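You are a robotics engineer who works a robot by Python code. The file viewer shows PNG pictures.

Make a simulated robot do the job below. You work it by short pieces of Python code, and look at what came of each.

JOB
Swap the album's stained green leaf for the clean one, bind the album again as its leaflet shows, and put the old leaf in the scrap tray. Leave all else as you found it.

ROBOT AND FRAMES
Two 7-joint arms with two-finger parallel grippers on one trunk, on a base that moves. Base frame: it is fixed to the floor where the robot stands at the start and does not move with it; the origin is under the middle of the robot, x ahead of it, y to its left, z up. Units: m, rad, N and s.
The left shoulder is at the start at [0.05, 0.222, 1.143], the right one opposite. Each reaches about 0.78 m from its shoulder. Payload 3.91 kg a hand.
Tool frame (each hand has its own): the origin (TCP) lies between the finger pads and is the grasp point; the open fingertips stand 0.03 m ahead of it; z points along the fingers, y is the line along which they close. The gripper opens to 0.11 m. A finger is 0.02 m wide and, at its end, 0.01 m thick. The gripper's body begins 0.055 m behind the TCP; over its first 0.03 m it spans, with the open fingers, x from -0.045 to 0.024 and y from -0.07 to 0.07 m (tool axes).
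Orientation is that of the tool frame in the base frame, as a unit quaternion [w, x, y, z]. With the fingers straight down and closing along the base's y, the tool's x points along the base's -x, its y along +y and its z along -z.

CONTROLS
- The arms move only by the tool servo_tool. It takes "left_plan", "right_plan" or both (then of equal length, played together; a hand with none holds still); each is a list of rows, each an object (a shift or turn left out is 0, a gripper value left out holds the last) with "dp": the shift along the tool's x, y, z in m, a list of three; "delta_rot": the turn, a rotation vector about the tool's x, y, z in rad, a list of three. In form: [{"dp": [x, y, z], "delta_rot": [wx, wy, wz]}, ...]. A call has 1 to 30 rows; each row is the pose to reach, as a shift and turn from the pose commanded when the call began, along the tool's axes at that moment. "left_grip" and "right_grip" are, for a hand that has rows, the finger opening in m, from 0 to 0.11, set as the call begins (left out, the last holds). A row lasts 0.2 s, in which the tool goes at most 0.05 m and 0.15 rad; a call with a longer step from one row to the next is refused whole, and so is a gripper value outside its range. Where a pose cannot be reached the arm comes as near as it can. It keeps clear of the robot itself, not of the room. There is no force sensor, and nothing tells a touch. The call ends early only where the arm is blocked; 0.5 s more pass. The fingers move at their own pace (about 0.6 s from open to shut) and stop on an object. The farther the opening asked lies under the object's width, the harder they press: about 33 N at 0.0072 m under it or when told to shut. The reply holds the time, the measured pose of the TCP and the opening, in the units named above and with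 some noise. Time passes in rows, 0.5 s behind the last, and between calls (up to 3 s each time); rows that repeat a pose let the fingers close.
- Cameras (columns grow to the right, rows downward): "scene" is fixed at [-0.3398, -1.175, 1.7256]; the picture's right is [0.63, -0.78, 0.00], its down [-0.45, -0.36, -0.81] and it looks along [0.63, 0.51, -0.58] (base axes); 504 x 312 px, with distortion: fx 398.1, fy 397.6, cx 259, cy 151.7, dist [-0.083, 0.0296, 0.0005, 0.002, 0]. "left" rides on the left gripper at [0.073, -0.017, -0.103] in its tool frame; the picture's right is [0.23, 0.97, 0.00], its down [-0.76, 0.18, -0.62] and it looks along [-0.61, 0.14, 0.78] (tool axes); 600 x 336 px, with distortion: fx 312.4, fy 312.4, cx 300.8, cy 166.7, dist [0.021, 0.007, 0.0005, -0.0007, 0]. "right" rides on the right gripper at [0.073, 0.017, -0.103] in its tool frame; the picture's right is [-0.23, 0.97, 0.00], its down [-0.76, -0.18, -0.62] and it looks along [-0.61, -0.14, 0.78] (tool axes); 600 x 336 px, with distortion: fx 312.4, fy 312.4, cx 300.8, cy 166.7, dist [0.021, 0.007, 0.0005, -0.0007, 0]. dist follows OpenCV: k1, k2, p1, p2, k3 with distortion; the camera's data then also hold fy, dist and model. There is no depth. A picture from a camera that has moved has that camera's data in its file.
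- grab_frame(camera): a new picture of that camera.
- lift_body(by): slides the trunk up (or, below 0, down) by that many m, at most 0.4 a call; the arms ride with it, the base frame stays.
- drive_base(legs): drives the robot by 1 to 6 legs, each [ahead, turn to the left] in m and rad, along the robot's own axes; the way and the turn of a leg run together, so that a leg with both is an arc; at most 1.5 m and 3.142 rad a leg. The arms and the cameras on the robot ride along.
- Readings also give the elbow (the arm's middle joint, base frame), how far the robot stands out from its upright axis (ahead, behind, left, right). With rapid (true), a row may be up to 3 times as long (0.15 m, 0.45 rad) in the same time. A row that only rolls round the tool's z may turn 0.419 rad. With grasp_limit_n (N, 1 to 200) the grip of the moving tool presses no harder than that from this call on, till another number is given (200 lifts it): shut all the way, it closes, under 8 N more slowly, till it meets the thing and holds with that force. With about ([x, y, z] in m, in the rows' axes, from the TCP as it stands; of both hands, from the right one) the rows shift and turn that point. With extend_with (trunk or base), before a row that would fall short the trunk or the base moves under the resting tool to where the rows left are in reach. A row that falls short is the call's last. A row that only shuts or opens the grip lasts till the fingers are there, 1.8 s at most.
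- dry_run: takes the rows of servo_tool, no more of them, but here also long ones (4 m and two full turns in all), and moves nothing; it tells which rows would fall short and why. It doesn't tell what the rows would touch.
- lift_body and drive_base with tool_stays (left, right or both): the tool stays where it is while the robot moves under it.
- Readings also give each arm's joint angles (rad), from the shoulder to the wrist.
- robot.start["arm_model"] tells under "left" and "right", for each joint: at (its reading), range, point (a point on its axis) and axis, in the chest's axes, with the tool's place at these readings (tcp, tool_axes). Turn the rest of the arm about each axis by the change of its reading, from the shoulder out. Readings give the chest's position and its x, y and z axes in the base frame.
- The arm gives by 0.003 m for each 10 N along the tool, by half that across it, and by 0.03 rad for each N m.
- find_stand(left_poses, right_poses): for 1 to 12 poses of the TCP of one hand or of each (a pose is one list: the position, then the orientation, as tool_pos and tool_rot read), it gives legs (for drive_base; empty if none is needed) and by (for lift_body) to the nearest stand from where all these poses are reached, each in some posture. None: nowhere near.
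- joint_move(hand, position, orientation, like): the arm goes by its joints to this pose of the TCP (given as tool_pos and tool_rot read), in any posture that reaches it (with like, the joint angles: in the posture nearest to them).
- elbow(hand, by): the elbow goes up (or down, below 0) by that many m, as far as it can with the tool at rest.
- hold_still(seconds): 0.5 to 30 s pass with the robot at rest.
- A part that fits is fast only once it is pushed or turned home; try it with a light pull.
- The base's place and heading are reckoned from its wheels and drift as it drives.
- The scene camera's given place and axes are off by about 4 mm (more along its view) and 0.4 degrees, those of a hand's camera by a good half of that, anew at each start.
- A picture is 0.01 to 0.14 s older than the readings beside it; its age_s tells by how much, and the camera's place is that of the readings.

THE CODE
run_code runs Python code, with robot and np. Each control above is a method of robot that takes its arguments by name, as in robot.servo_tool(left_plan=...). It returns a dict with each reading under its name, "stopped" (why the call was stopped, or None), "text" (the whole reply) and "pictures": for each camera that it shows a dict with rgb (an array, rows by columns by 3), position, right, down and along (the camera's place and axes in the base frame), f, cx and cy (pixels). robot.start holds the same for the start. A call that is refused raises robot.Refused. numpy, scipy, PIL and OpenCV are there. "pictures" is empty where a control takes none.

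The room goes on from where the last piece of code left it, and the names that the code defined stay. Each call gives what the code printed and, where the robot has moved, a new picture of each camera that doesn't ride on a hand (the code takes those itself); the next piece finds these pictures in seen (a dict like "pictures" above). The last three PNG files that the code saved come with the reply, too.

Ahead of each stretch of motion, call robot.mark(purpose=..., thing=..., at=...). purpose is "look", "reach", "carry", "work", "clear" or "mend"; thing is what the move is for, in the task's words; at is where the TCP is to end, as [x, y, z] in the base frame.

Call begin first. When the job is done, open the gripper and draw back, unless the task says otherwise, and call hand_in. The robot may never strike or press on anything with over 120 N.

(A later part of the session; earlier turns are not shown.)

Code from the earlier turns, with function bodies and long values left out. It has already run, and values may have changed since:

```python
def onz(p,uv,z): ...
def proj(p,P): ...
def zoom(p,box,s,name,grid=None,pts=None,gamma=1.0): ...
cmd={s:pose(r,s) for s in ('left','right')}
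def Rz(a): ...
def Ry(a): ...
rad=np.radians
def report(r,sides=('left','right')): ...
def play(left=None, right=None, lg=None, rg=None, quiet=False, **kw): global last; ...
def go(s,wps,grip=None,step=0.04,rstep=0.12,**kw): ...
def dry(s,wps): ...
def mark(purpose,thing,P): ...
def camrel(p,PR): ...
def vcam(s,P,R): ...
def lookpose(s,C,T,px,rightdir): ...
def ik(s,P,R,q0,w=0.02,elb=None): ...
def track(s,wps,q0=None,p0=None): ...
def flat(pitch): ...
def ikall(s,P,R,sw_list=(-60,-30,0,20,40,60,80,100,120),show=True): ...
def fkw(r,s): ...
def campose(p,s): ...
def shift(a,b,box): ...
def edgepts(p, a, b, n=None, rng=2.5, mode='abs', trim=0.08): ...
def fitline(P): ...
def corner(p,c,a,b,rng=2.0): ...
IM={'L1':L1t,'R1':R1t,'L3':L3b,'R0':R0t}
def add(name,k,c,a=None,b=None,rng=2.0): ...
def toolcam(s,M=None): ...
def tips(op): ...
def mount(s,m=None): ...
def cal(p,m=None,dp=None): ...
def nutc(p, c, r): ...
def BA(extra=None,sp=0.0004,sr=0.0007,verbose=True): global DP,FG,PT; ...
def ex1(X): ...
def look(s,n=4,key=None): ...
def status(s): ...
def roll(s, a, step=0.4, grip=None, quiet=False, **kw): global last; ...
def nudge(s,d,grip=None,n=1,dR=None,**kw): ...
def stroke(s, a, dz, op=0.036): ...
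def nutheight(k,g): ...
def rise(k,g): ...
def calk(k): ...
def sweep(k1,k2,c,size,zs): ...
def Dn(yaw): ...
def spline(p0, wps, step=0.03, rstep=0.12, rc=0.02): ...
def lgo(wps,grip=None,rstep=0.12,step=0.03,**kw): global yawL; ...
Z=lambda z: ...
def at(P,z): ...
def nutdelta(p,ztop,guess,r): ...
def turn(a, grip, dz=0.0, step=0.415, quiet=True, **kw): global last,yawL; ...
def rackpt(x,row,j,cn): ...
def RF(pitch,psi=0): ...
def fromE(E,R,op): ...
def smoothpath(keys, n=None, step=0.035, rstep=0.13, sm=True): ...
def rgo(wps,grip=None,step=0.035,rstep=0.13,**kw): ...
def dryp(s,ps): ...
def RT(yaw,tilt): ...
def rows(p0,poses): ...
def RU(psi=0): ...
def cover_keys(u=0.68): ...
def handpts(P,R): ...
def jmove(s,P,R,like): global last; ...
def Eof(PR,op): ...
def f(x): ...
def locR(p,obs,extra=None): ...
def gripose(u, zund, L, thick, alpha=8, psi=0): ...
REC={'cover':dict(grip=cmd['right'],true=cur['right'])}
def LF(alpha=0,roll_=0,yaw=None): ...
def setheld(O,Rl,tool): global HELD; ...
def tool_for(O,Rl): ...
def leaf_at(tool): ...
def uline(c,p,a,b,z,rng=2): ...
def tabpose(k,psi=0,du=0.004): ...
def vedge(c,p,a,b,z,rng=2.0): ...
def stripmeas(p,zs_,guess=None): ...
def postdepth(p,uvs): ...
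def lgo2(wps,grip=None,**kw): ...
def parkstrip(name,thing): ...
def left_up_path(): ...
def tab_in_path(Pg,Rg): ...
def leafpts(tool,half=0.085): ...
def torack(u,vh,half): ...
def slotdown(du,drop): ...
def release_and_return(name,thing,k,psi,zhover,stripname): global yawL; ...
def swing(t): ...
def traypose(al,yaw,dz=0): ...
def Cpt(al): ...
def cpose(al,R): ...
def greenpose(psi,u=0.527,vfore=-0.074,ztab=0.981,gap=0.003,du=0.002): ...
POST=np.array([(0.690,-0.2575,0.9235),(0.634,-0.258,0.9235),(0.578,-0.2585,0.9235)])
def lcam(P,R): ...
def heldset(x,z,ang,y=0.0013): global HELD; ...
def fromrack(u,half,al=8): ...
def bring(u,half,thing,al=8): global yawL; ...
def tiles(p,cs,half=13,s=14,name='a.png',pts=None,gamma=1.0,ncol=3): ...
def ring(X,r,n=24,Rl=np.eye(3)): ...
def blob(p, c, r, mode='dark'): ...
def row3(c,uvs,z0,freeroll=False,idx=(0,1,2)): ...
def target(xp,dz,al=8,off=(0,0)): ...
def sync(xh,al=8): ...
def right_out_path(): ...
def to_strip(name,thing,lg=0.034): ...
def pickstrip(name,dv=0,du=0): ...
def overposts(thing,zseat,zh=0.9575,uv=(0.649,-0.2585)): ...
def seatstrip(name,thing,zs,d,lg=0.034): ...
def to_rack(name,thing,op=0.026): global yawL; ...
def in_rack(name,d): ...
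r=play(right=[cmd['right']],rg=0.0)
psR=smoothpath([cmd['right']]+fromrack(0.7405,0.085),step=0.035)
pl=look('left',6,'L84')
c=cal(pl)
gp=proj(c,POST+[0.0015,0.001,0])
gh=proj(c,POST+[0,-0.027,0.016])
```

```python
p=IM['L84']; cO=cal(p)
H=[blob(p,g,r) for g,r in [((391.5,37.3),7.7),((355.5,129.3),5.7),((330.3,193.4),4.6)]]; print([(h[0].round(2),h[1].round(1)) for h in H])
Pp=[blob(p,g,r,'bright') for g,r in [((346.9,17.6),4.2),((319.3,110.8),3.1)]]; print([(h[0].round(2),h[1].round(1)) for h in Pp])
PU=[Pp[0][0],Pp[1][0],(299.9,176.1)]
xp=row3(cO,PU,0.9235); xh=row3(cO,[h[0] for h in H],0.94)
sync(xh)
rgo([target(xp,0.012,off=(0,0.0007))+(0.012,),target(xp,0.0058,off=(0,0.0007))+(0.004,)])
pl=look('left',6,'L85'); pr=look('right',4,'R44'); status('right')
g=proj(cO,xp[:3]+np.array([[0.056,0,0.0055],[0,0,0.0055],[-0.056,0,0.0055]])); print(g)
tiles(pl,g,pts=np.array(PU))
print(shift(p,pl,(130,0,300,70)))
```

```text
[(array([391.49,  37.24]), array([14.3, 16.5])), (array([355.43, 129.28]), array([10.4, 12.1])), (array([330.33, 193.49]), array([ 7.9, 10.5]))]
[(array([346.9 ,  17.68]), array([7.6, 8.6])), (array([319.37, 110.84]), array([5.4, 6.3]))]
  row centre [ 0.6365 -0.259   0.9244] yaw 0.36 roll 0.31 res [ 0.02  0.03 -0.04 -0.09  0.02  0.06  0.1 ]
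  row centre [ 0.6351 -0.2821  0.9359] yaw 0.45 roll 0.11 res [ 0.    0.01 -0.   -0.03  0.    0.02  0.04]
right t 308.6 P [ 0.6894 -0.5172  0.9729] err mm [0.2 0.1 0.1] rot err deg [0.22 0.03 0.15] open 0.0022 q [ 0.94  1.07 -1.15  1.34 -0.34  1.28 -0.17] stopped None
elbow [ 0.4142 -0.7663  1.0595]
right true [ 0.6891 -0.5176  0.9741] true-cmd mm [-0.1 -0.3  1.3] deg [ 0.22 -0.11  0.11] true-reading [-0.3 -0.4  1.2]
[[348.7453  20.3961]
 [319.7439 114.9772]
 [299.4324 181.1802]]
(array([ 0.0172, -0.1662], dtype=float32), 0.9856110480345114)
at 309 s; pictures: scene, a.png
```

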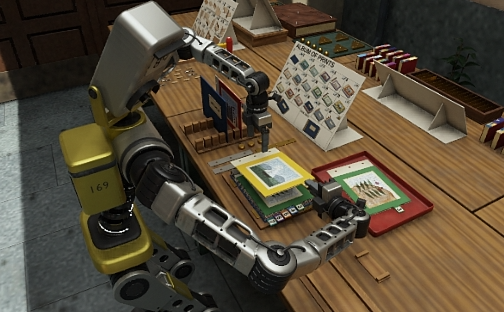

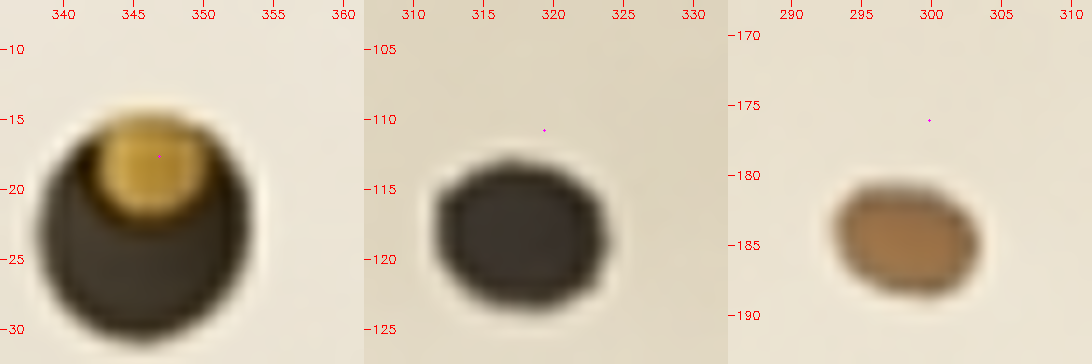

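```python
H=[blob(pl,g_,r) for g_,r in [((345.8,22.8),7.7),((317.7,118.3),5.7),((298.2,184.6),4.6)]]; print([(h[0].round(2),h[1].round(1)) for h in H])
HU=np.array([(345.8,22.8),H[1][0],H[2][0]])+[0,0.17]
xh2=row3(cO,HU,0.93); print((xh2-xp)[:3]*1000, np.degrees(xh2[3]-xp[3]))
tiles(pl,g,pts=np.vstack([proj(cO,ring(xh2[:3]+s*np.array([1,xh2[3],0]),0.0039)) for s in (0.056,0,-0.056)]))
```

```text
[(array([345.88,  22.76]), array([14.9, 16.5])), (array([317.73, 118.37]), array([10.5, 12.4])), (array([298.31, 184.67]), array([ 7.9, 10.6]))]
  row centre [ 0.6358 -0.2578  0.9335] yaw 0.58 roll 0.22 res [-0.02  0.01  0.04 -0.04 -0.02  0.03  0.07]
[-0.7128  1.2443  9.1725] 0.21721040065874736
at 309 s; pictures: a.png
```

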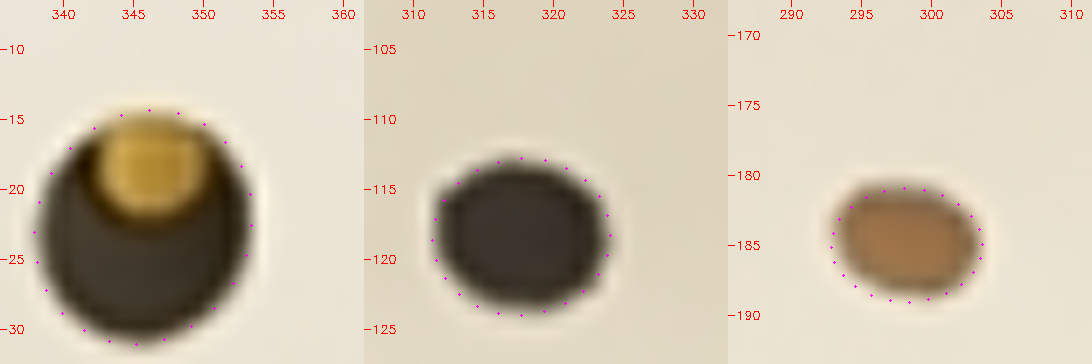

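```python
sync(xh2)
off=(-0.0001,0.0002)
play(right=[target(xp,0.006,off=off),target(xp,0.0035,off=off),target(xp,0.0005,off=off),target(xp,-0.0025,off=off)])
pl=look('left',6,'L86'); pr=look('right',4,'R45'); status('right')
tiles(pl,PU,pts=np.array(PU))
```

```text
right t 309.7 P [ 0.6884 -0.5188  0.9617] err mm [-0.4 -0.2  0.6] rot err deg [0.22 0.03 0.37] open 0.0022 q [ 0.92  1.05 -1.15  1.32 -0.34  1.28 -0.2 ] stopped None
right true [ 0.6893 -0.519   0.9614] true-cmd mm [ 0.5 -0.4  0.3] deg [ 0.29 -0.11  0.35] true-reading [ 0.9 -0.2 -0.3]
at 310 s; pictures: scene, a.png
```

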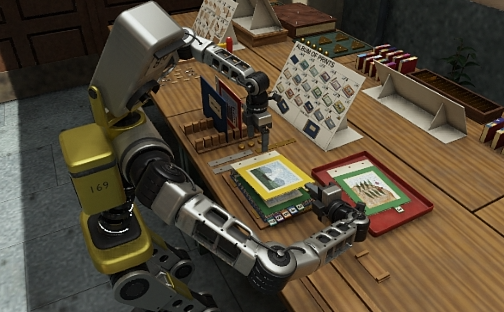

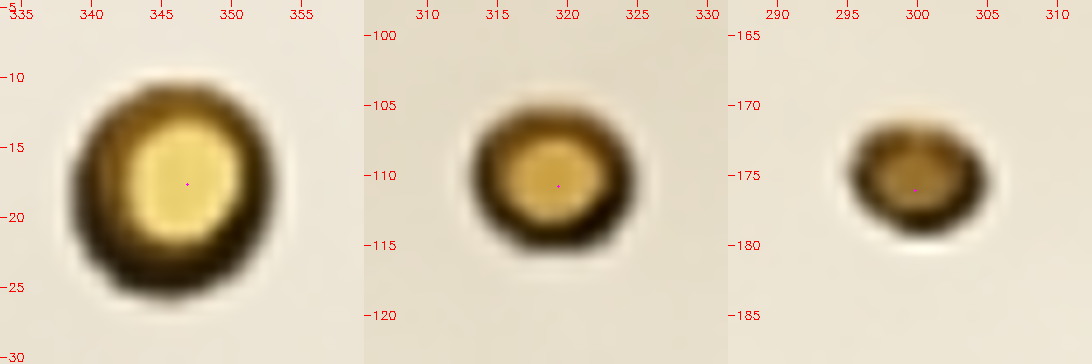

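```python
def seatleaf(name,thing,drop,dv=0,zopen=-0.0012):
    P,R=cmd['right']
    go('right',[(P+[0,dv,-drop+0.005],R,0.006),(P+[0,dv,-drop],R,0.003)])
    pa=look('left',4,name+'_seat'); look('right',4); status('right')
    mark('clear',thing,cmd['right'][0]+[0,-0.045,0.005])
    play(right=[(cmd['right'][0]+[0,0,zopen],R)],rg=0.088)
    pl=look('left',4,name+'_on'); pr=look('right',4,name+'_onR'); status('right')
    zoom(pa,(200,0,500,220),3,'a.png',20); zoom(pl,(200,0,500,220),3,'b.png',20); zoom(pr,(300,0,520,220),4,'c.png',20)
seatleaf('yellow','yellow leaf',0.0203,-0.0002)
```

```text
right t 311.0 P [ 0.6898 -0.5196  0.9398] err mm [ 0.9 -0.8 -1. ] rot err deg [ 0.08 -0.11 -0.05] open 0.0022 q [ 0.89  1.03 -1.15  1.28 -0.34  1.29 -0.24] stopped None
right true [ 0.6884 -0.5187  0.9413] true-cmd mm [-0.4  0.1  0.5] deg [ 0.11 -0.04 -0.05] true-reading [-1.3  0.9  1.5]
right t 311.8 P [ 0.6903 -0.5188  0.9391] err mm [ 1.5 -0.  -0.5] rot err deg [ 0.   -0.13 -0.03] open 0.0877 q [ 0.89  1.03 -1.15  1.27 -0.34  1.29 -0.24] stopped None
right true [ 0.6882 -0.5182  0.9403] true-cmd mm [-0.6  0.6  0.7] deg [ 0.05 -0.    0.08] true-reading [-2.1  0.6  1.2]
at 312 s; pictures: scene, a.png, b.png, c.png
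```

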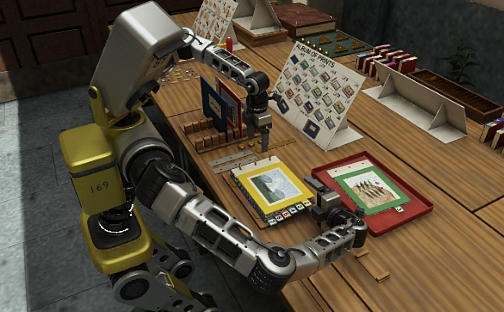

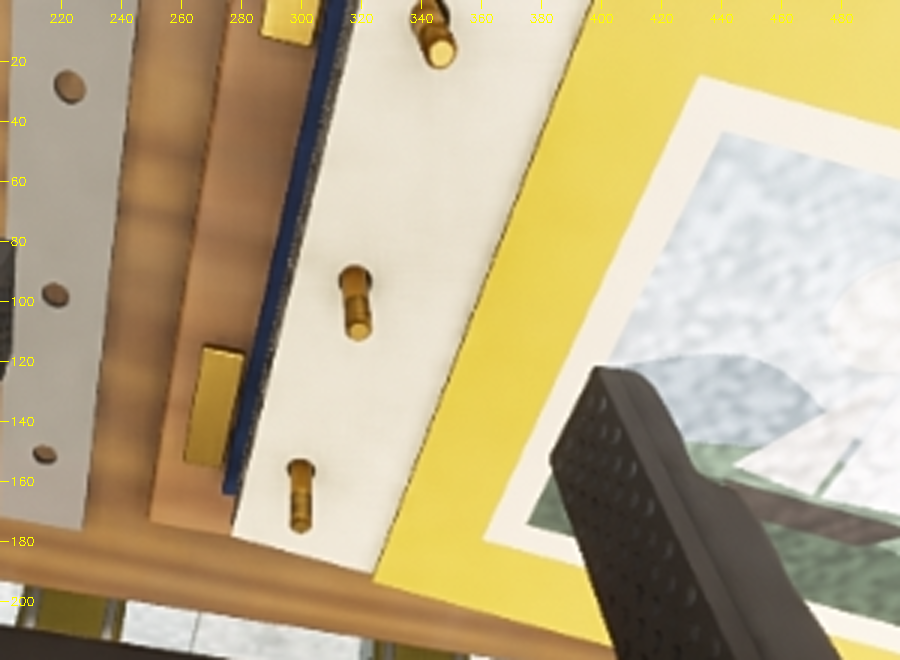

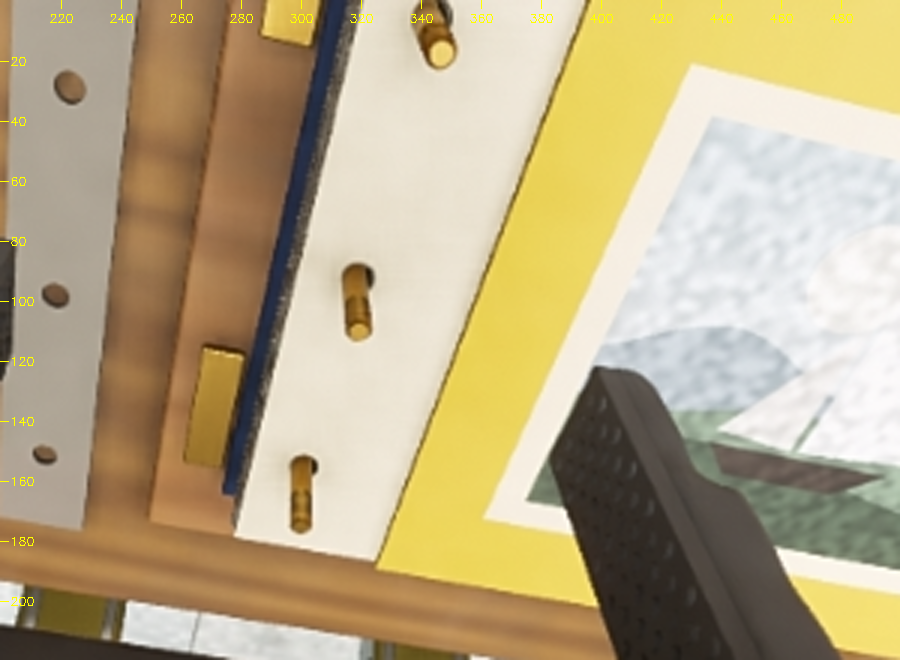

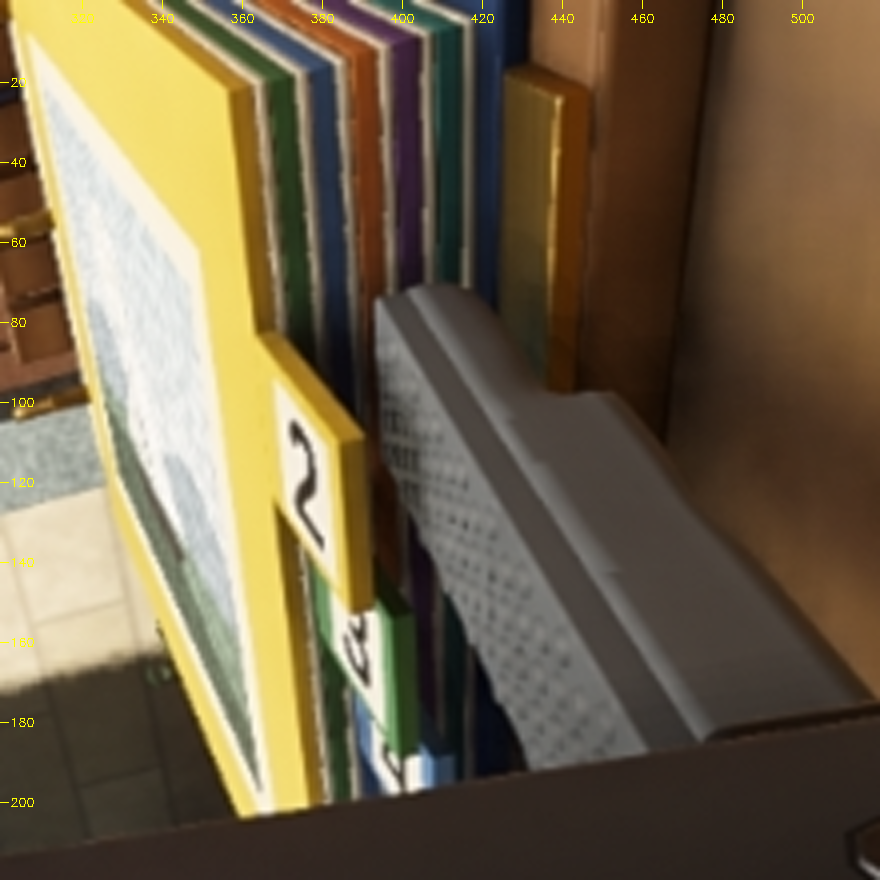

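```python
to_strip('s2','second spacer strip')
pl=look('left',4,'L87'); status('left'); stripmeas(pl,0.8637)
zoom(pl,(100,0,500,230),3,'a.png',20)
```

```text
left t 314.3 P [ 0.6098 -0.1861  0.8978] err mm [0.8 0.9 0.3] rot err deg [0.06 0.14 0.12] open 0.0347 q [ 1.9   0.42 -2.17  1.86 -1.39  1.08  1.26] stopped None
right t 314.3 P [ 0.699  -0.5302  1.0198] err mm [-1.  -0.2 -0.2] rot err deg [-0.    0.12 -0.23] open 0.0877 q [ 0.96  1.1  -1.05  1.37 -0.32  1.27 -0.5 ] stopped None
left true [ 0.6096 -0.1846  0.8971] true-cmd mm [ 0.6  2.4 -0.4] deg [0.04 0.15 0.21] true-reading [-0.2  1.5 -0.7]
strip edges rel. fingertip centre mm [ 13.43 -14.34] centre -0.46 width 27.77
at 314 s; pictures: scene, a.png
```

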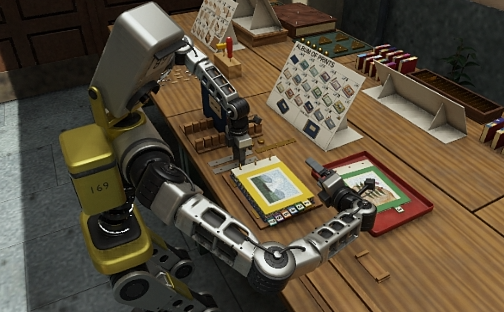

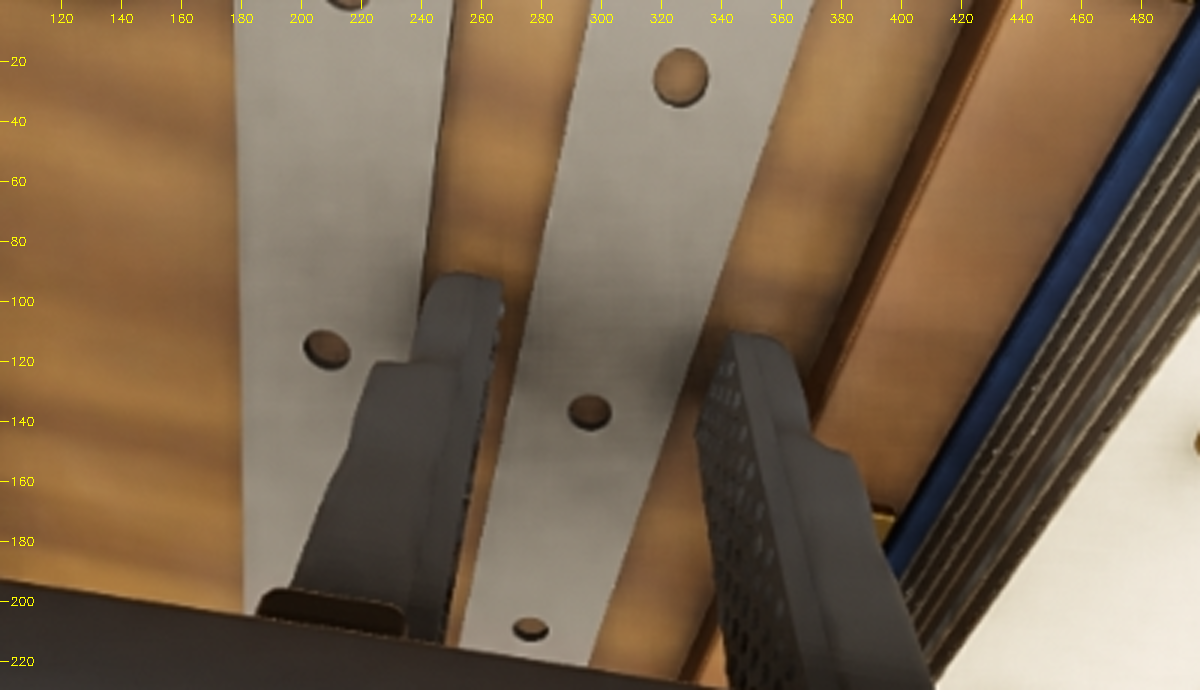

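```python
o=pickstrip('s2',-0.0004,0.0)
zoom(IM['s2_regrip'],(100,0,500,230),3,'b.png',20)
assert 0.0255<o<0.028
overposts('second spacer strip',0.9287,uv=(0.6492,-0.259))
pl=look('left',6,'L88'); status('left')
tiles(pl,[(325,30),(295,143),(276,214)],half=14,s=14)
zoom(pl,(100,0,500,230),3,'c.png',20)
```

```text
left t 315.6 P [ 0.6089 -0.1871  0.8906] err mm [-0.1  0.3  0.8] rot err deg [-0.03  0.01  0.12] open 0.0269 q [ 1.89  0.42 -2.18  1.85 -1.4   1.06  1.26] stopped None
left true [ 0.6082 -0.1872  0.8912] true-cmd mm [-0.8  0.2  1.4] deg [-0.03 -0.03  0.2 ] true-reading [-0.8 -0.1  0.6]
left t 318.0 P [ 0.648  -0.26    0.9563] err mm [-1.2 -1.  -1.2] rot err deg [-0.03  0.01  0.12] open 0.0269 q [ 1.93  0.21 -2.03  1.57 -1.21  1.23  1.18] stopped None
left true [ 0.648  -0.2584  0.9572] true-cmd mm [-1.2  0.6 -0.3] deg [0.03 0.01 0.15] true-reading [0.  1.5 0.9]
at 318 s; pictures: scene, b.png, a.png, c.png
```

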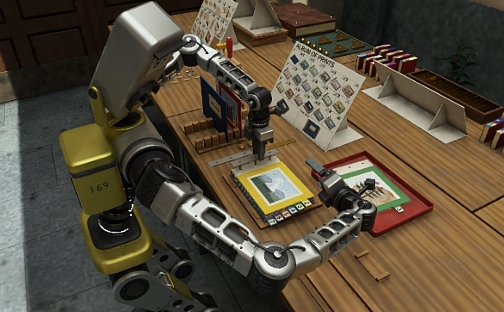

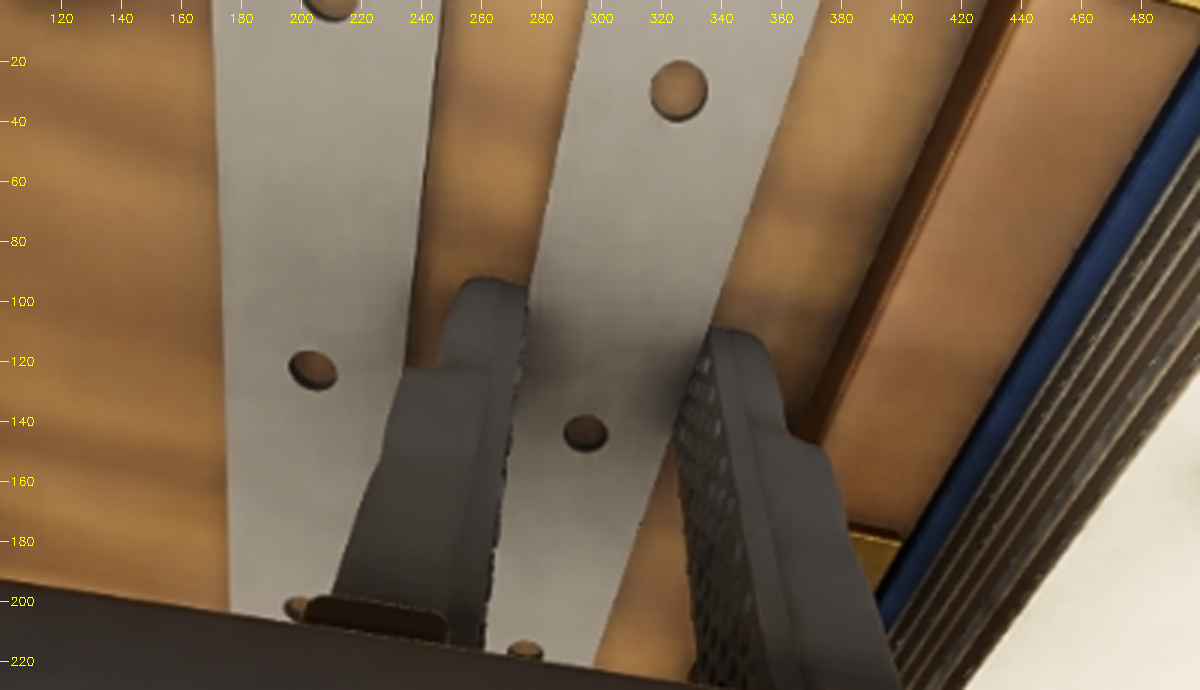

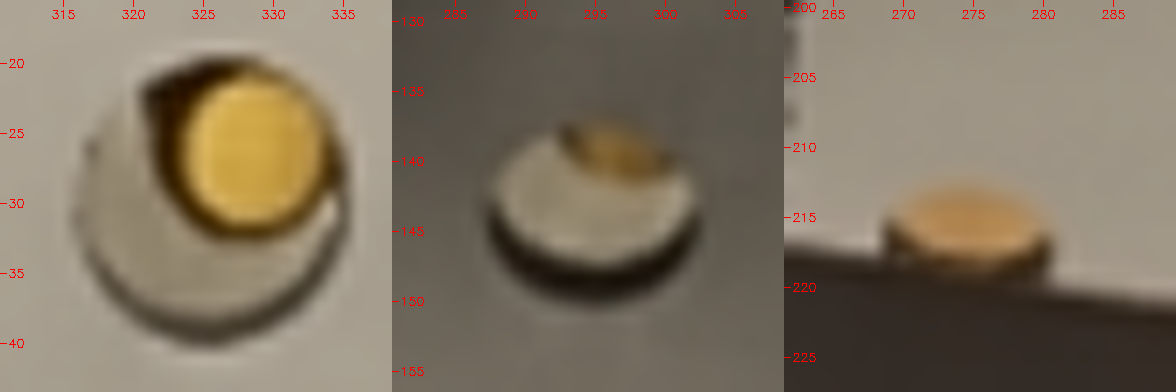

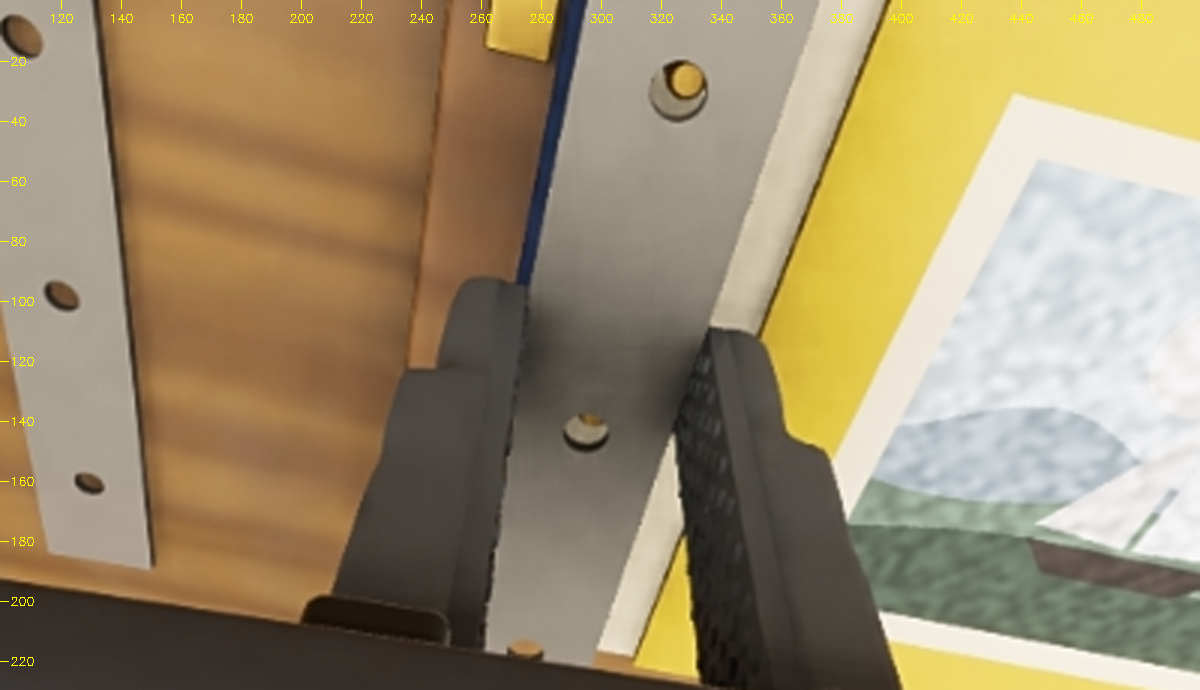

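```python
def stripoff(p,holes,far,mid,zs=(0.9225,0.9235,0.9245)):
    c=cal(p); xh=row3(c,holes,0.93,True)
    print('strip top rel tcp',(xh[:3]-c['tcp'])*1000)
    for z in zs:
        print(z,((onz(c,far,z)-(xh[:3]+0.056*np.array([1,xh[3],0])))*1000).round(2),((onz(c,mid,z)-xh[:3])*1000).round(2))
stripoff(pl,[(325.5,29.8),(294.9,143.9),(274.6,217.0)],(328.7,26.2),(297.0,138.2))
```

```text
row centre [ 0.6347 -0.2578  0.9292] yaw 0.33 roll 0.16 res [ 0.09  0.02 -0.23 -0.06  0.14  0.04  0.  ]
strip top rel tcp [-13.3005   0.6759 -27.9349]
0.9225 [-0.02 -1.64 -6.75] [-0.75 -1.18 -6.75]
0.9235 [ 0.21 -1.52 -5.75] [-0.11 -1.06 -5.75]
0.9245 [ 0.44 -1.4  -4.75] [ 0.54 -0.94 -4.75]
at 318 s; pictures: none, as the robot has not moved
```

```python
def enter(d,yaw,drop,key):
    P,R=cmd['left']; R2=Rz(rad(yaw))@R; d=np.array([d[0],d[1],0])
    play(left=[(P+d+[0,0,-0.0005],R2),(P+d+[0,0,-drop*0.55],R2),(P+d+[0,0,-drop],R2)])
    pl=look('left',6,key); status('left')
    tiles(pl,[(325,30),(295,143),(276,214)],half=14,s=14); return pl
pl=enter((0.0002,-0.0012),-0.4,0.0078,'L89')
```

```text
left t 319.0 P [ 0.6479 -0.2631  0.9487] err mm [-1.5 -2.9 -1. ] rot err deg [ 0.1  -0.08  0.04] open 0.0269 q [ 1.91  0.2  -2.04  1.57 -1.22  1.22  1.18] stopped None
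left true [ 0.6499 -0.2604  0.949 ] true-cmd mm [ 0.5 -0.2 -0.7] deg [ 0.02 -0.06  0.11] true-reading [2.  2.7 0.3]
at 319 s; pictures: scene, a.png
```

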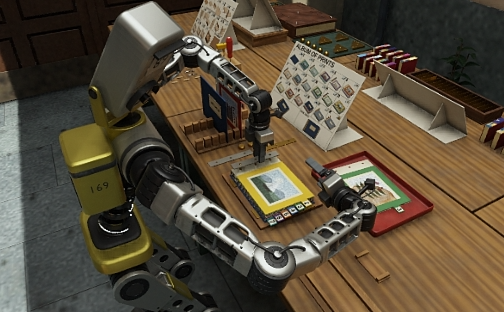

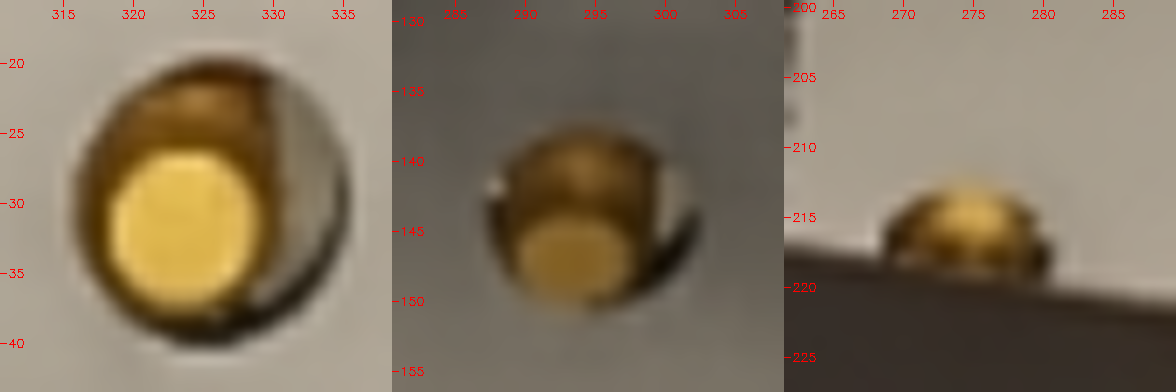

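```python
seatstrip('s2','second spacer strip',0.9298,(-0.0001,0.0007))
```

```text
left t 320.4 P [ 0.6487 -0.2591  0.9317] err mm [-0.6  0.4  1.9] rot err deg [-0.03 -0.57  0.15] open 0.027 q [ 1.88  0.19 -2.06  1.57 -1.25  1.18  1.2 ] stopped None
left true [ 0.6503 -0.2586  0.9318] true-cmd mm [1.  0.9 2. ] deg [-0.01 -0.43  0.06] true-reading [1.6 0.5 0.1]
at 321 s; pictures: scene, a.png, b.png
```

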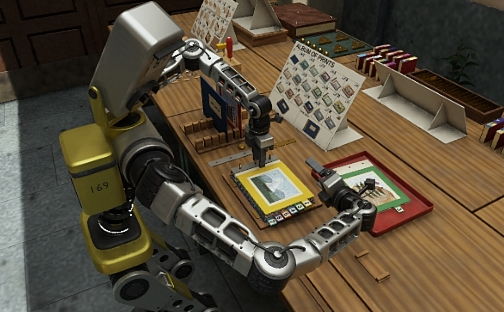

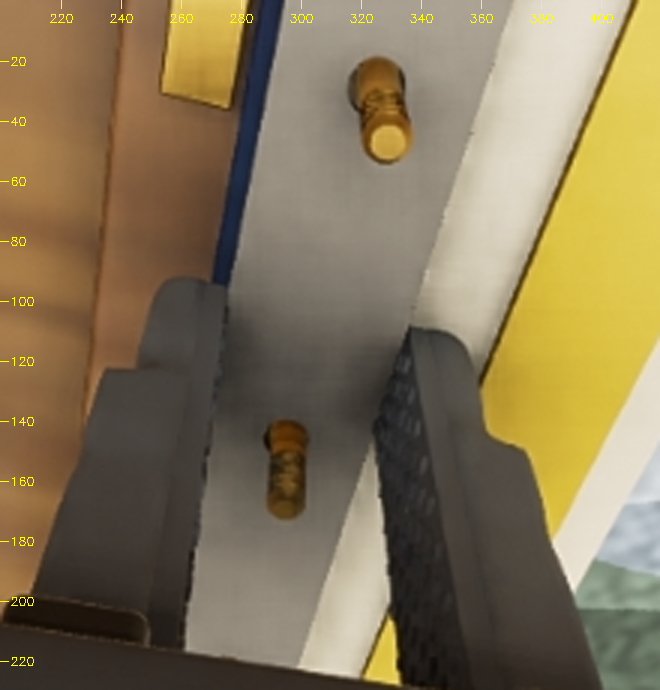

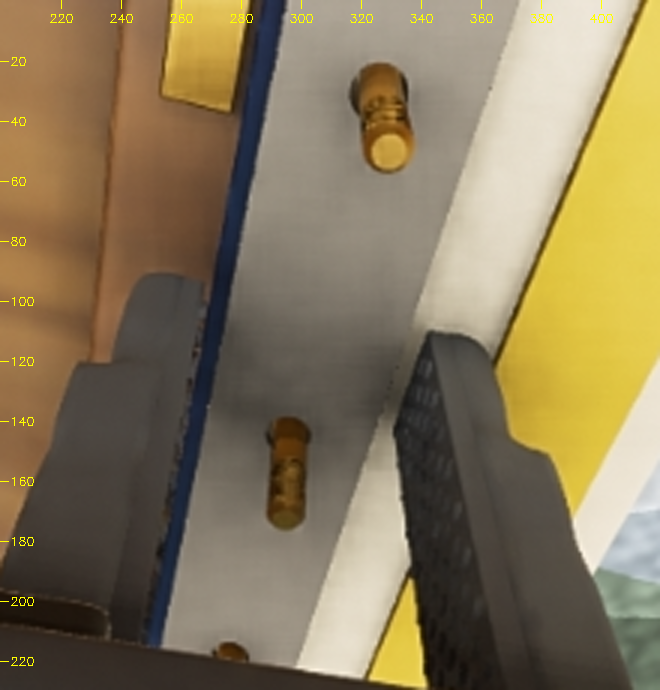

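```python
to_rack('red','red leaf')
pr=look('right',4,'R46'); status('right'); pl=look('left',4,'L90')
zoom(pr,(150,0,450,230),4,'a.png',10); zoom(pl,(0,0,600,336),2,'c.png',40)
```

```text
[0.27, 0.27, 0.26, 0.25, 0.24, 0.24, 0.25, 0.26, 0.25, 0.25, 0.25, 0.25, 0.25, 0.23, 0.2, 0.18, 0.17]
left t 325.0 P [0.63   0.042  1.1822] err mm [-0.   2.   2.2] rot err deg [0.17 0.17 0.23] open 0.0337 q [ 2.46  1.16 -1.94  1.85 -1.37  1.56  0.62] stopped None
right t 325.0 P [ 0.6821 -0.1331  1.0323] err mm [1.8 0.  1.4] rot err deg [-0.09  0.16  0.2 ] open 0.0261 q [ 1.01  0.24 -1.14  1.41 -0.84  0.55 -1.27] stopped None
[ 0.5279 -0.564   0.9997]
right true [ 0.6806 -0.1325  1.0309] true-cmd mm [ 0.3  0.6 -0. ] deg [-0.2   0.21  0.27] true-reading [-1.5  0.5 -1.4]
at 325 s; pictures: scene, a.png, c.png
```

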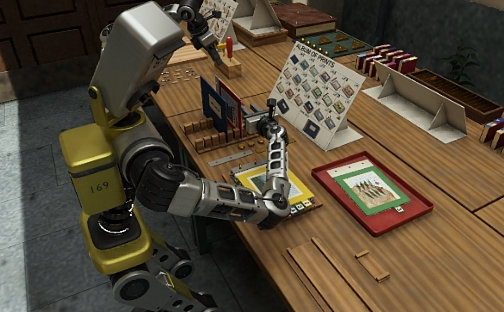

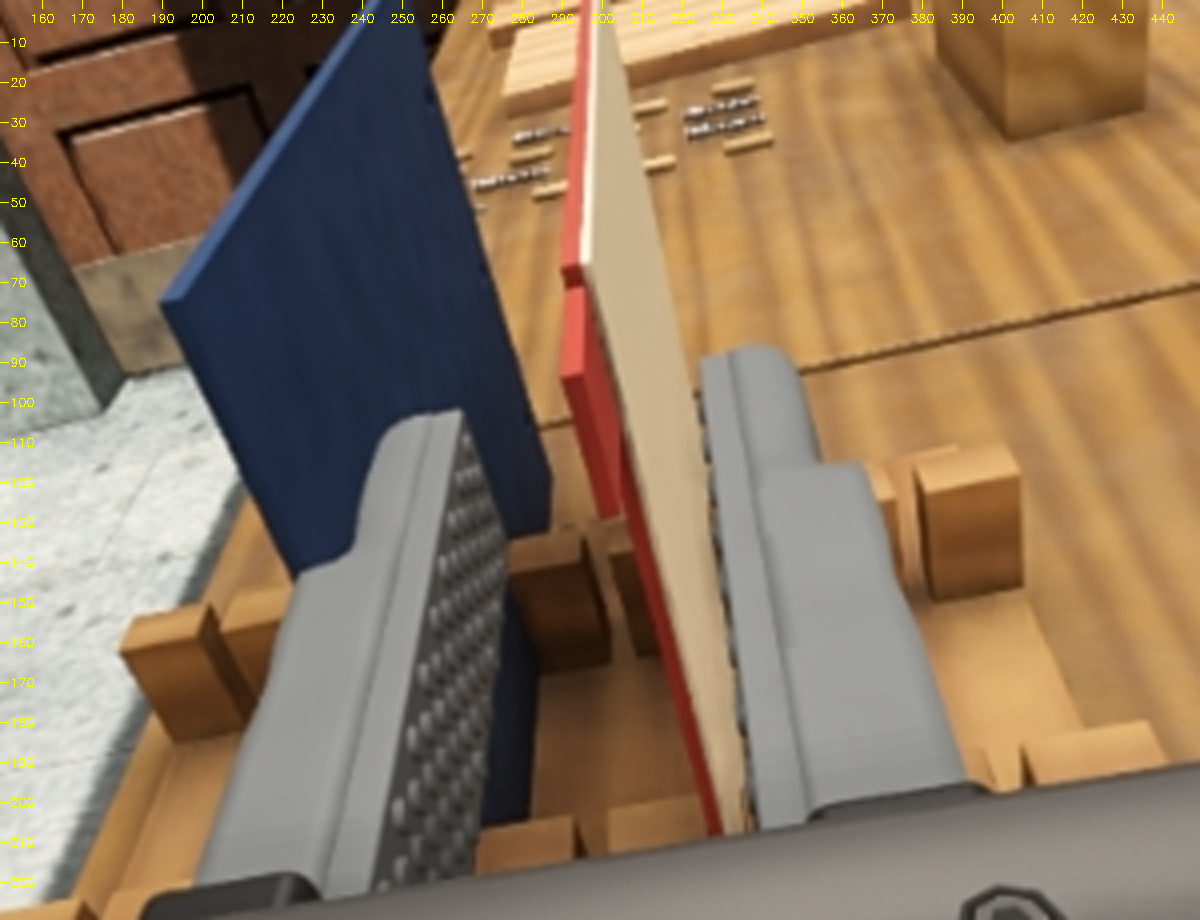

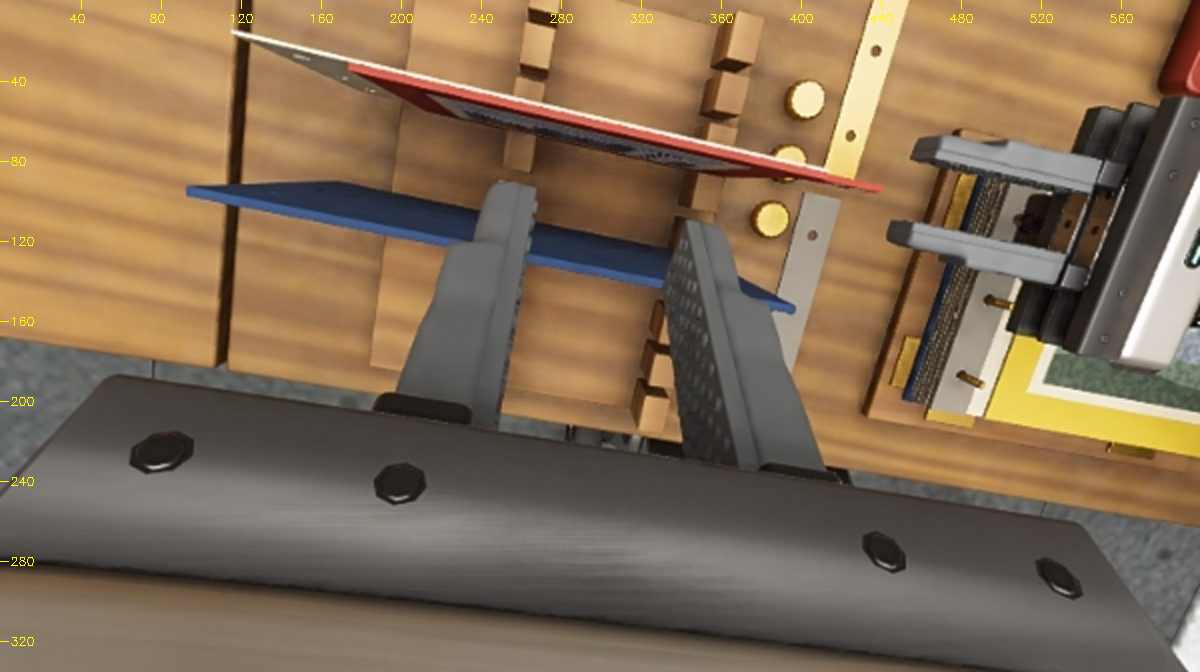

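```python
in_rack('red',(-0.0003,-0.0007,-0.0008))
```

```text
right t 326.4 P [ 0.6803 -0.094   1.028 ] err mm [ 0.4 -0.2 -2.1] rot err deg [-0.11  0.27  0.09] open 0.0261 q [ 1.03  0.13 -1.16  1.31 -0.86  0.53 -1.28] stopped None
right true [ 0.6796 -0.0935  1.028 ] true-cmd mm [-0.2  0.3 -2.1] deg [-0.14  0.29  0.14] true-reading [-0.6  0.4  0. ]
at 326 s; pictures: scene, a.png, b.png
```

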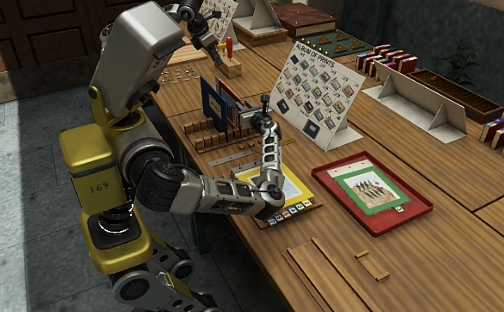

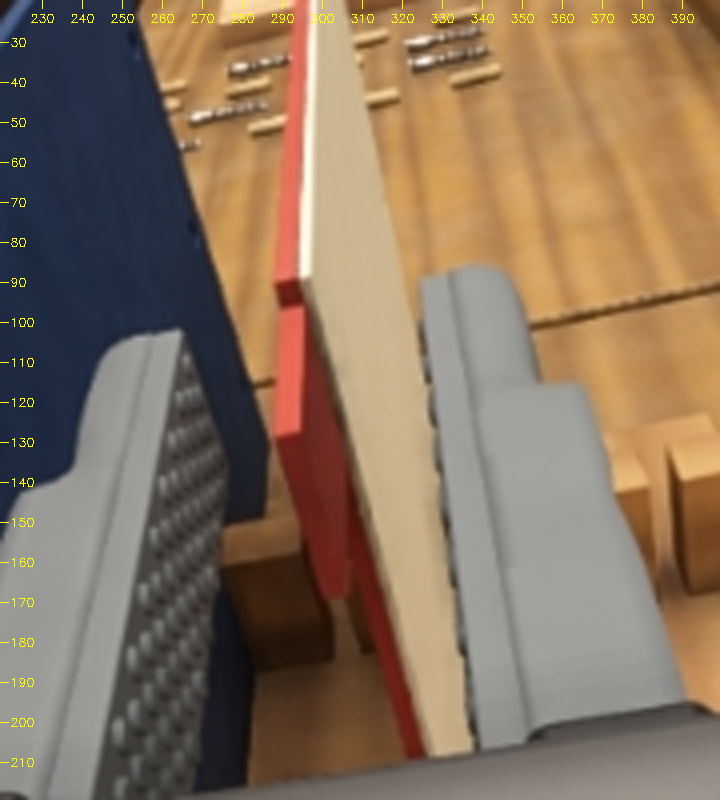

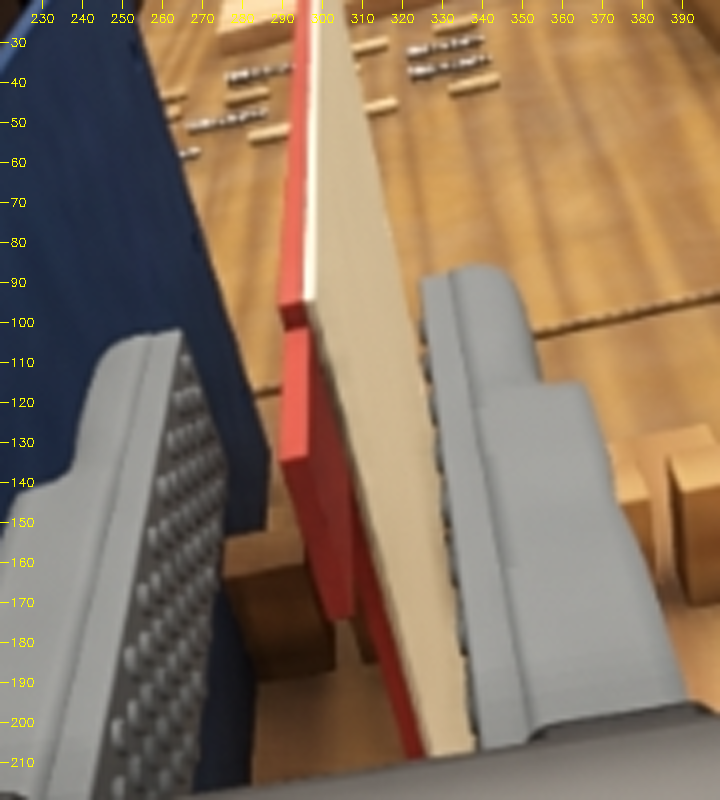

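```python
r=play(right=[cmd['right']],rg=0.0)
assert 0.0015<r['right_opening']<0.0035
HELD=(REC['red']['held'][0]+[0.002,0,0],REC['red']['held'][1]); print(leaf_at(cmd['right'])[0])
psR=smoothpath([cmd['right']]+fromrack(0.680,0.085),step=0.035)
print('lowest spine corner after rack',min(leafpts(q)[:,2].min() for q in psR[7:]))
txt=robot.dry_run(right_plan=rows(cmd['right'],psR[-30:]))['text']; print(txt); assert 'every row' in txt
bring(0.680,0.085,'red leaf')
pl=look('left',6,'L91'); status('left'); pr=look('right',4,'R47'); status('right')
c=cal(pl); gp=proj(c,POST+[0.002,-0.0005,0.0005]); gh=proj(c,POST+[0.001,-0.025,0.013]); print(gp,gh)
tiles(pl,list(gp)+list(gh),half=14,s=13); zoom(pl,(0,0,600,336),2,'b.png',40)
```

```text
right t 326.9 P [ 0.6802 -0.0938  1.0279] err mm [ 0.3  0.  -2.2] rot err deg [-0.18  0.31  0.26] open 0.0022 q [ 1.03  0.13 -1.16  1.31 -0.86  0.53 -1.28] stopped None
[0.6797 0.1653 0.9565]
lowest spine corner after rack 0.9351133004926105
every row is in reach
L tip [0.643 0.021 1.15 ] leaf top [ 0.703 -0.23   1.085]
L tip [ 0.645 -0.016  1.143] leaf top [ 0.707 -0.242  1.073]
L tip [ 0.646 -0.054  1.136] leaf top [ 0.71  -0.247  1.055]
L tip [ 0.647 -0.092  1.13 ] leaf top [ 0.713 -0.252  1.037]
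L tip [ 0.649 -0.13   1.124] leaf top [ 0.716 -0.257  1.018]
L tip [ 0.65  -0.163  1.108] leaf top [ 0.717 -0.262  1.   ]
L tip [ 0.651 -0.191  1.081] leaf top [ 0.718 -0.268  0.982]
L tip [ 0.653 -0.219  1.055] leaf top [ 0.719 -0.27   0.964]
L tip [ 0.654 -0.242  1.029] leaf top [ 0.719 -0.27   0.947]
L tip [ 0.654 -0.245  1.005] leaf top [ 0.719 -0.27   0.939]
L tip [ 0.654 -0.245  0.981] leaf top [ 0.719 -0.27   0.939]
L tip [ 0.654 -0.245  0.97 ] leaf top [ 0.719 -0.27   0.939]
left t 334.1 P [ 0.653  -0.2461  1.0021] err mm [-1.  -1.1  2.1] rot err deg [-0.02  0.11  0.16] open 0.0897 q [ 2.01  0.27 -2.    1.58 -1.13  1.29  1.12] stopped None
right t 334.1 P [ 0.7094 -0.54    0.9776] err mm [-0.3  0.9 -0.4] rot err deg [-0.02 -0.02  0.06] open 0.0022 q [ 0.99  1.02 -1.14  1.18 -0.35  1.39 -0.16] stopped None
[ 0.5148 -0.003   1.2629] [ 0.4289 -0.7556  1.0601]
left true [ 0.6537 -0.2439  1.0009] true-cmd mm [-0.3  1.1  0.9] deg [-0.02  0.15  0.3 ] true-reading [ 0.7  2.2 -1.2]
right true [ 0.7081 -0.5391  0.978 ] true-cmd mm [-1.5  1.8  0. ] deg [-0.    0.16  0.13] true-reading [-1.3  0.9  0.4]
[[343.4352  18.1303]
 [316.6303 110.1571]
 [297.7328 174.9639]] [[390.9172  38.336 ]
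 [354.8685 129.3614]
 [329.8005 192.8822]]
at 334 s; pictures: scene, a.png, b.png
```

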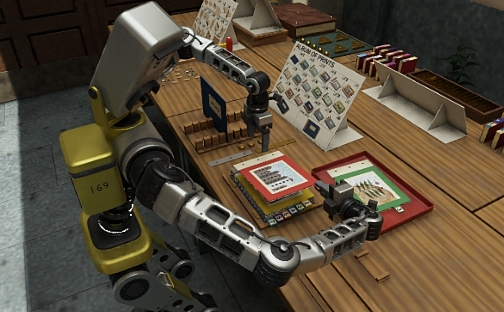

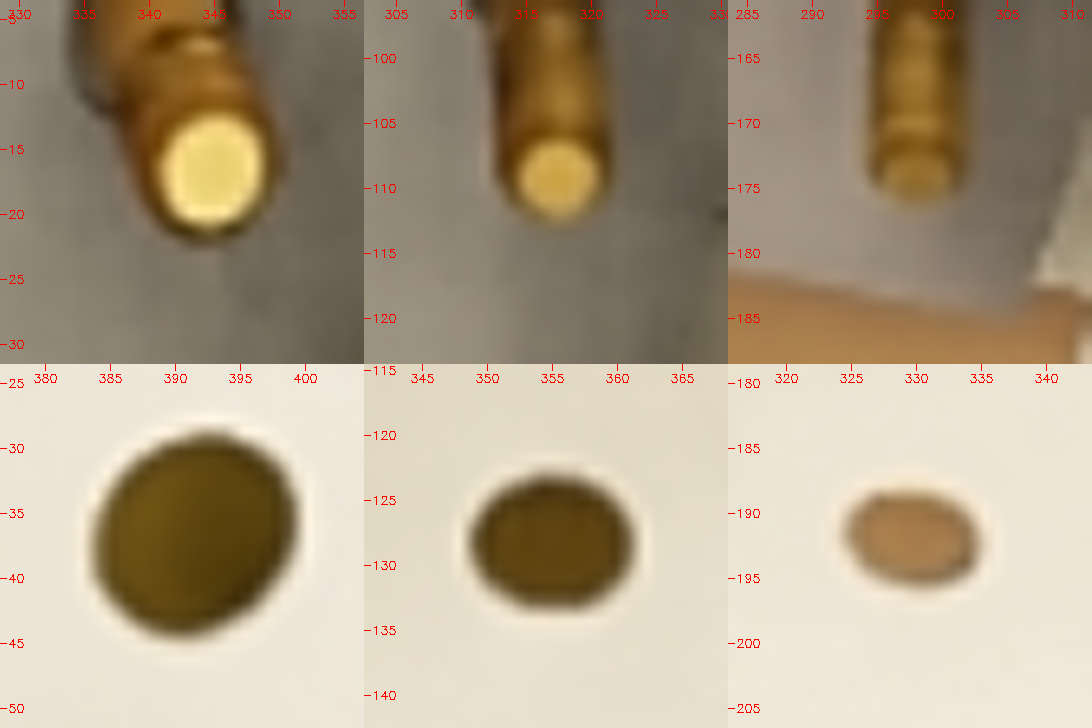

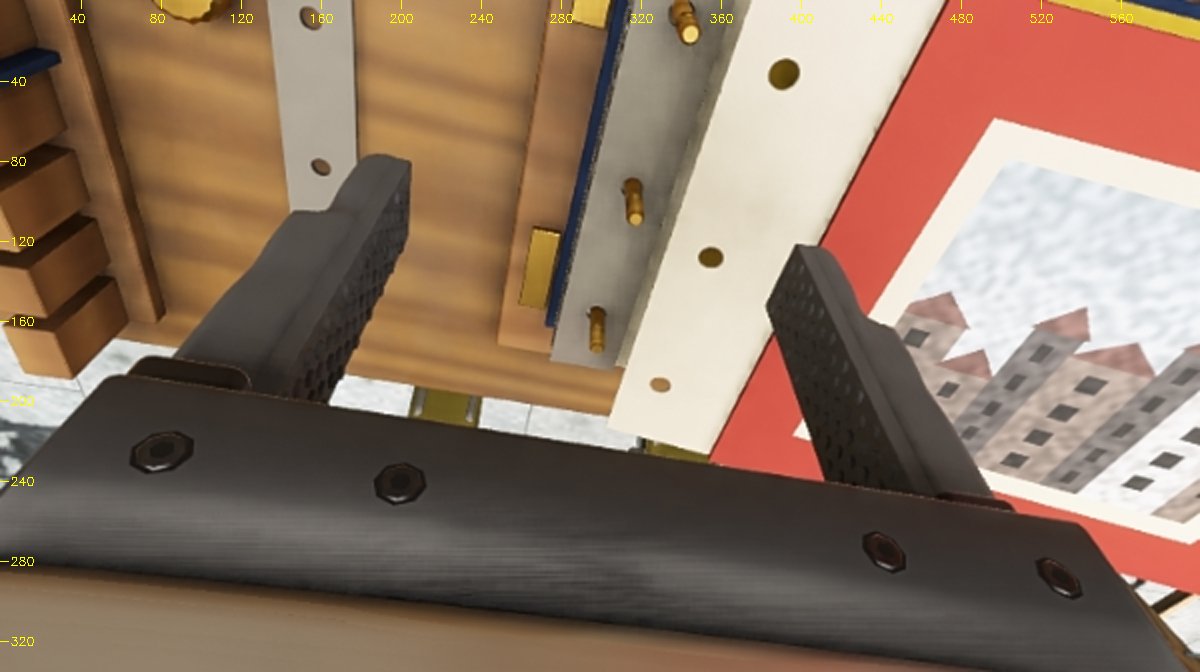

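```python
p=IM['L91']; cO=cal(p)
H=[blob(p,g,r) for g,r in [((391.6,36.7),7.7),((355.0,128.2),5.7),((329.7,192.0),4.6)]]; print([(h[0].round(2),h[1].round(1)) for h in H])
Pp=[blob(p,g,r,'bright') for g,r in [((344.9,16.6),4.2),((317.5,109.3),3.1)]]; print([(h[0].round(2),h[1].round(1)) for h in Pp])
PU=[Pp[0][0],Pp[1][0],(298.1,174.4)]
xp=row3(cO,PU,0.9235); xh=row3(cO,[h[0] for h in H],0.94)
assert abs(xp[2]-0.9238)<0.002 and 0.93<xh[2]<0.945
sync(xh)
rgo([target(xp,0.012,off=(0,0.0003))+(0.012,),target(xp,0.0058,off=(0,0.0003))+(0.004,)])
pl=look('left',6,'L92'); pr=look('right',4,'R48'); status('right')
g=proj(cO,xp[:3]+np.array([[0.056,0,0.0058],[0,0,0.0058],[-0.056,0,0.0058]])); print(g)
tiles(pl,g,pts=np.array(PU))
print(shift(p,pl,(130,0,300,70)))
```

```text
[(array([391.51,  36.66]), array([14.3, 16.7])), (array([355.03, 128.34]), array([10.3, 12.5])), (array([329.75, 192.01]), array([ 7.3, 10.5]))]
[(array([344.85,  16.6 ]), array([7.4, 8.5])), (array([317.45, 109.11]), array([5.4, 5.9]))]
  row centre [ 0.6369 -0.2588  0.9241] yaw 0.3 roll -0.17 res [ 0.   -0.01 -0.01  0.04  0.   -0.03 -0.06]
  row centre [ 0.6359 -0.2827  0.9368] yaw 0.45 roll 0.18 res [-0.    0.01  0.   -0.04 -0.    0.03  0.06]
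right t 335.3 P [ 0.7113 -0.5166  0.9701] err mm [ 1.4  0.2 -1. ] rot err deg [-0.02 -0.02  0.21] open 0.0022 q [ 0.98  0.99 -1.15  1.22 -0.37  1.32 -0.15] stopped None
elbow [ 0.4329 -0.7516  1.0539]
right true [ 0.7093 -0.5165  0.9702] true-cmd mm [-0.6  0.3 -0.9] deg [0.13 0.06 0.27] true-reading [-2.   0.1  0.1]
[[346.6652  19.6896]
 [317.8273 113.632 ]
 [297.668  179.2449]]
(array([ 0.2957, -0.0484], dtype=float32), 0.9860618284981945)
at 335 s; pictures: scene, a.png
```

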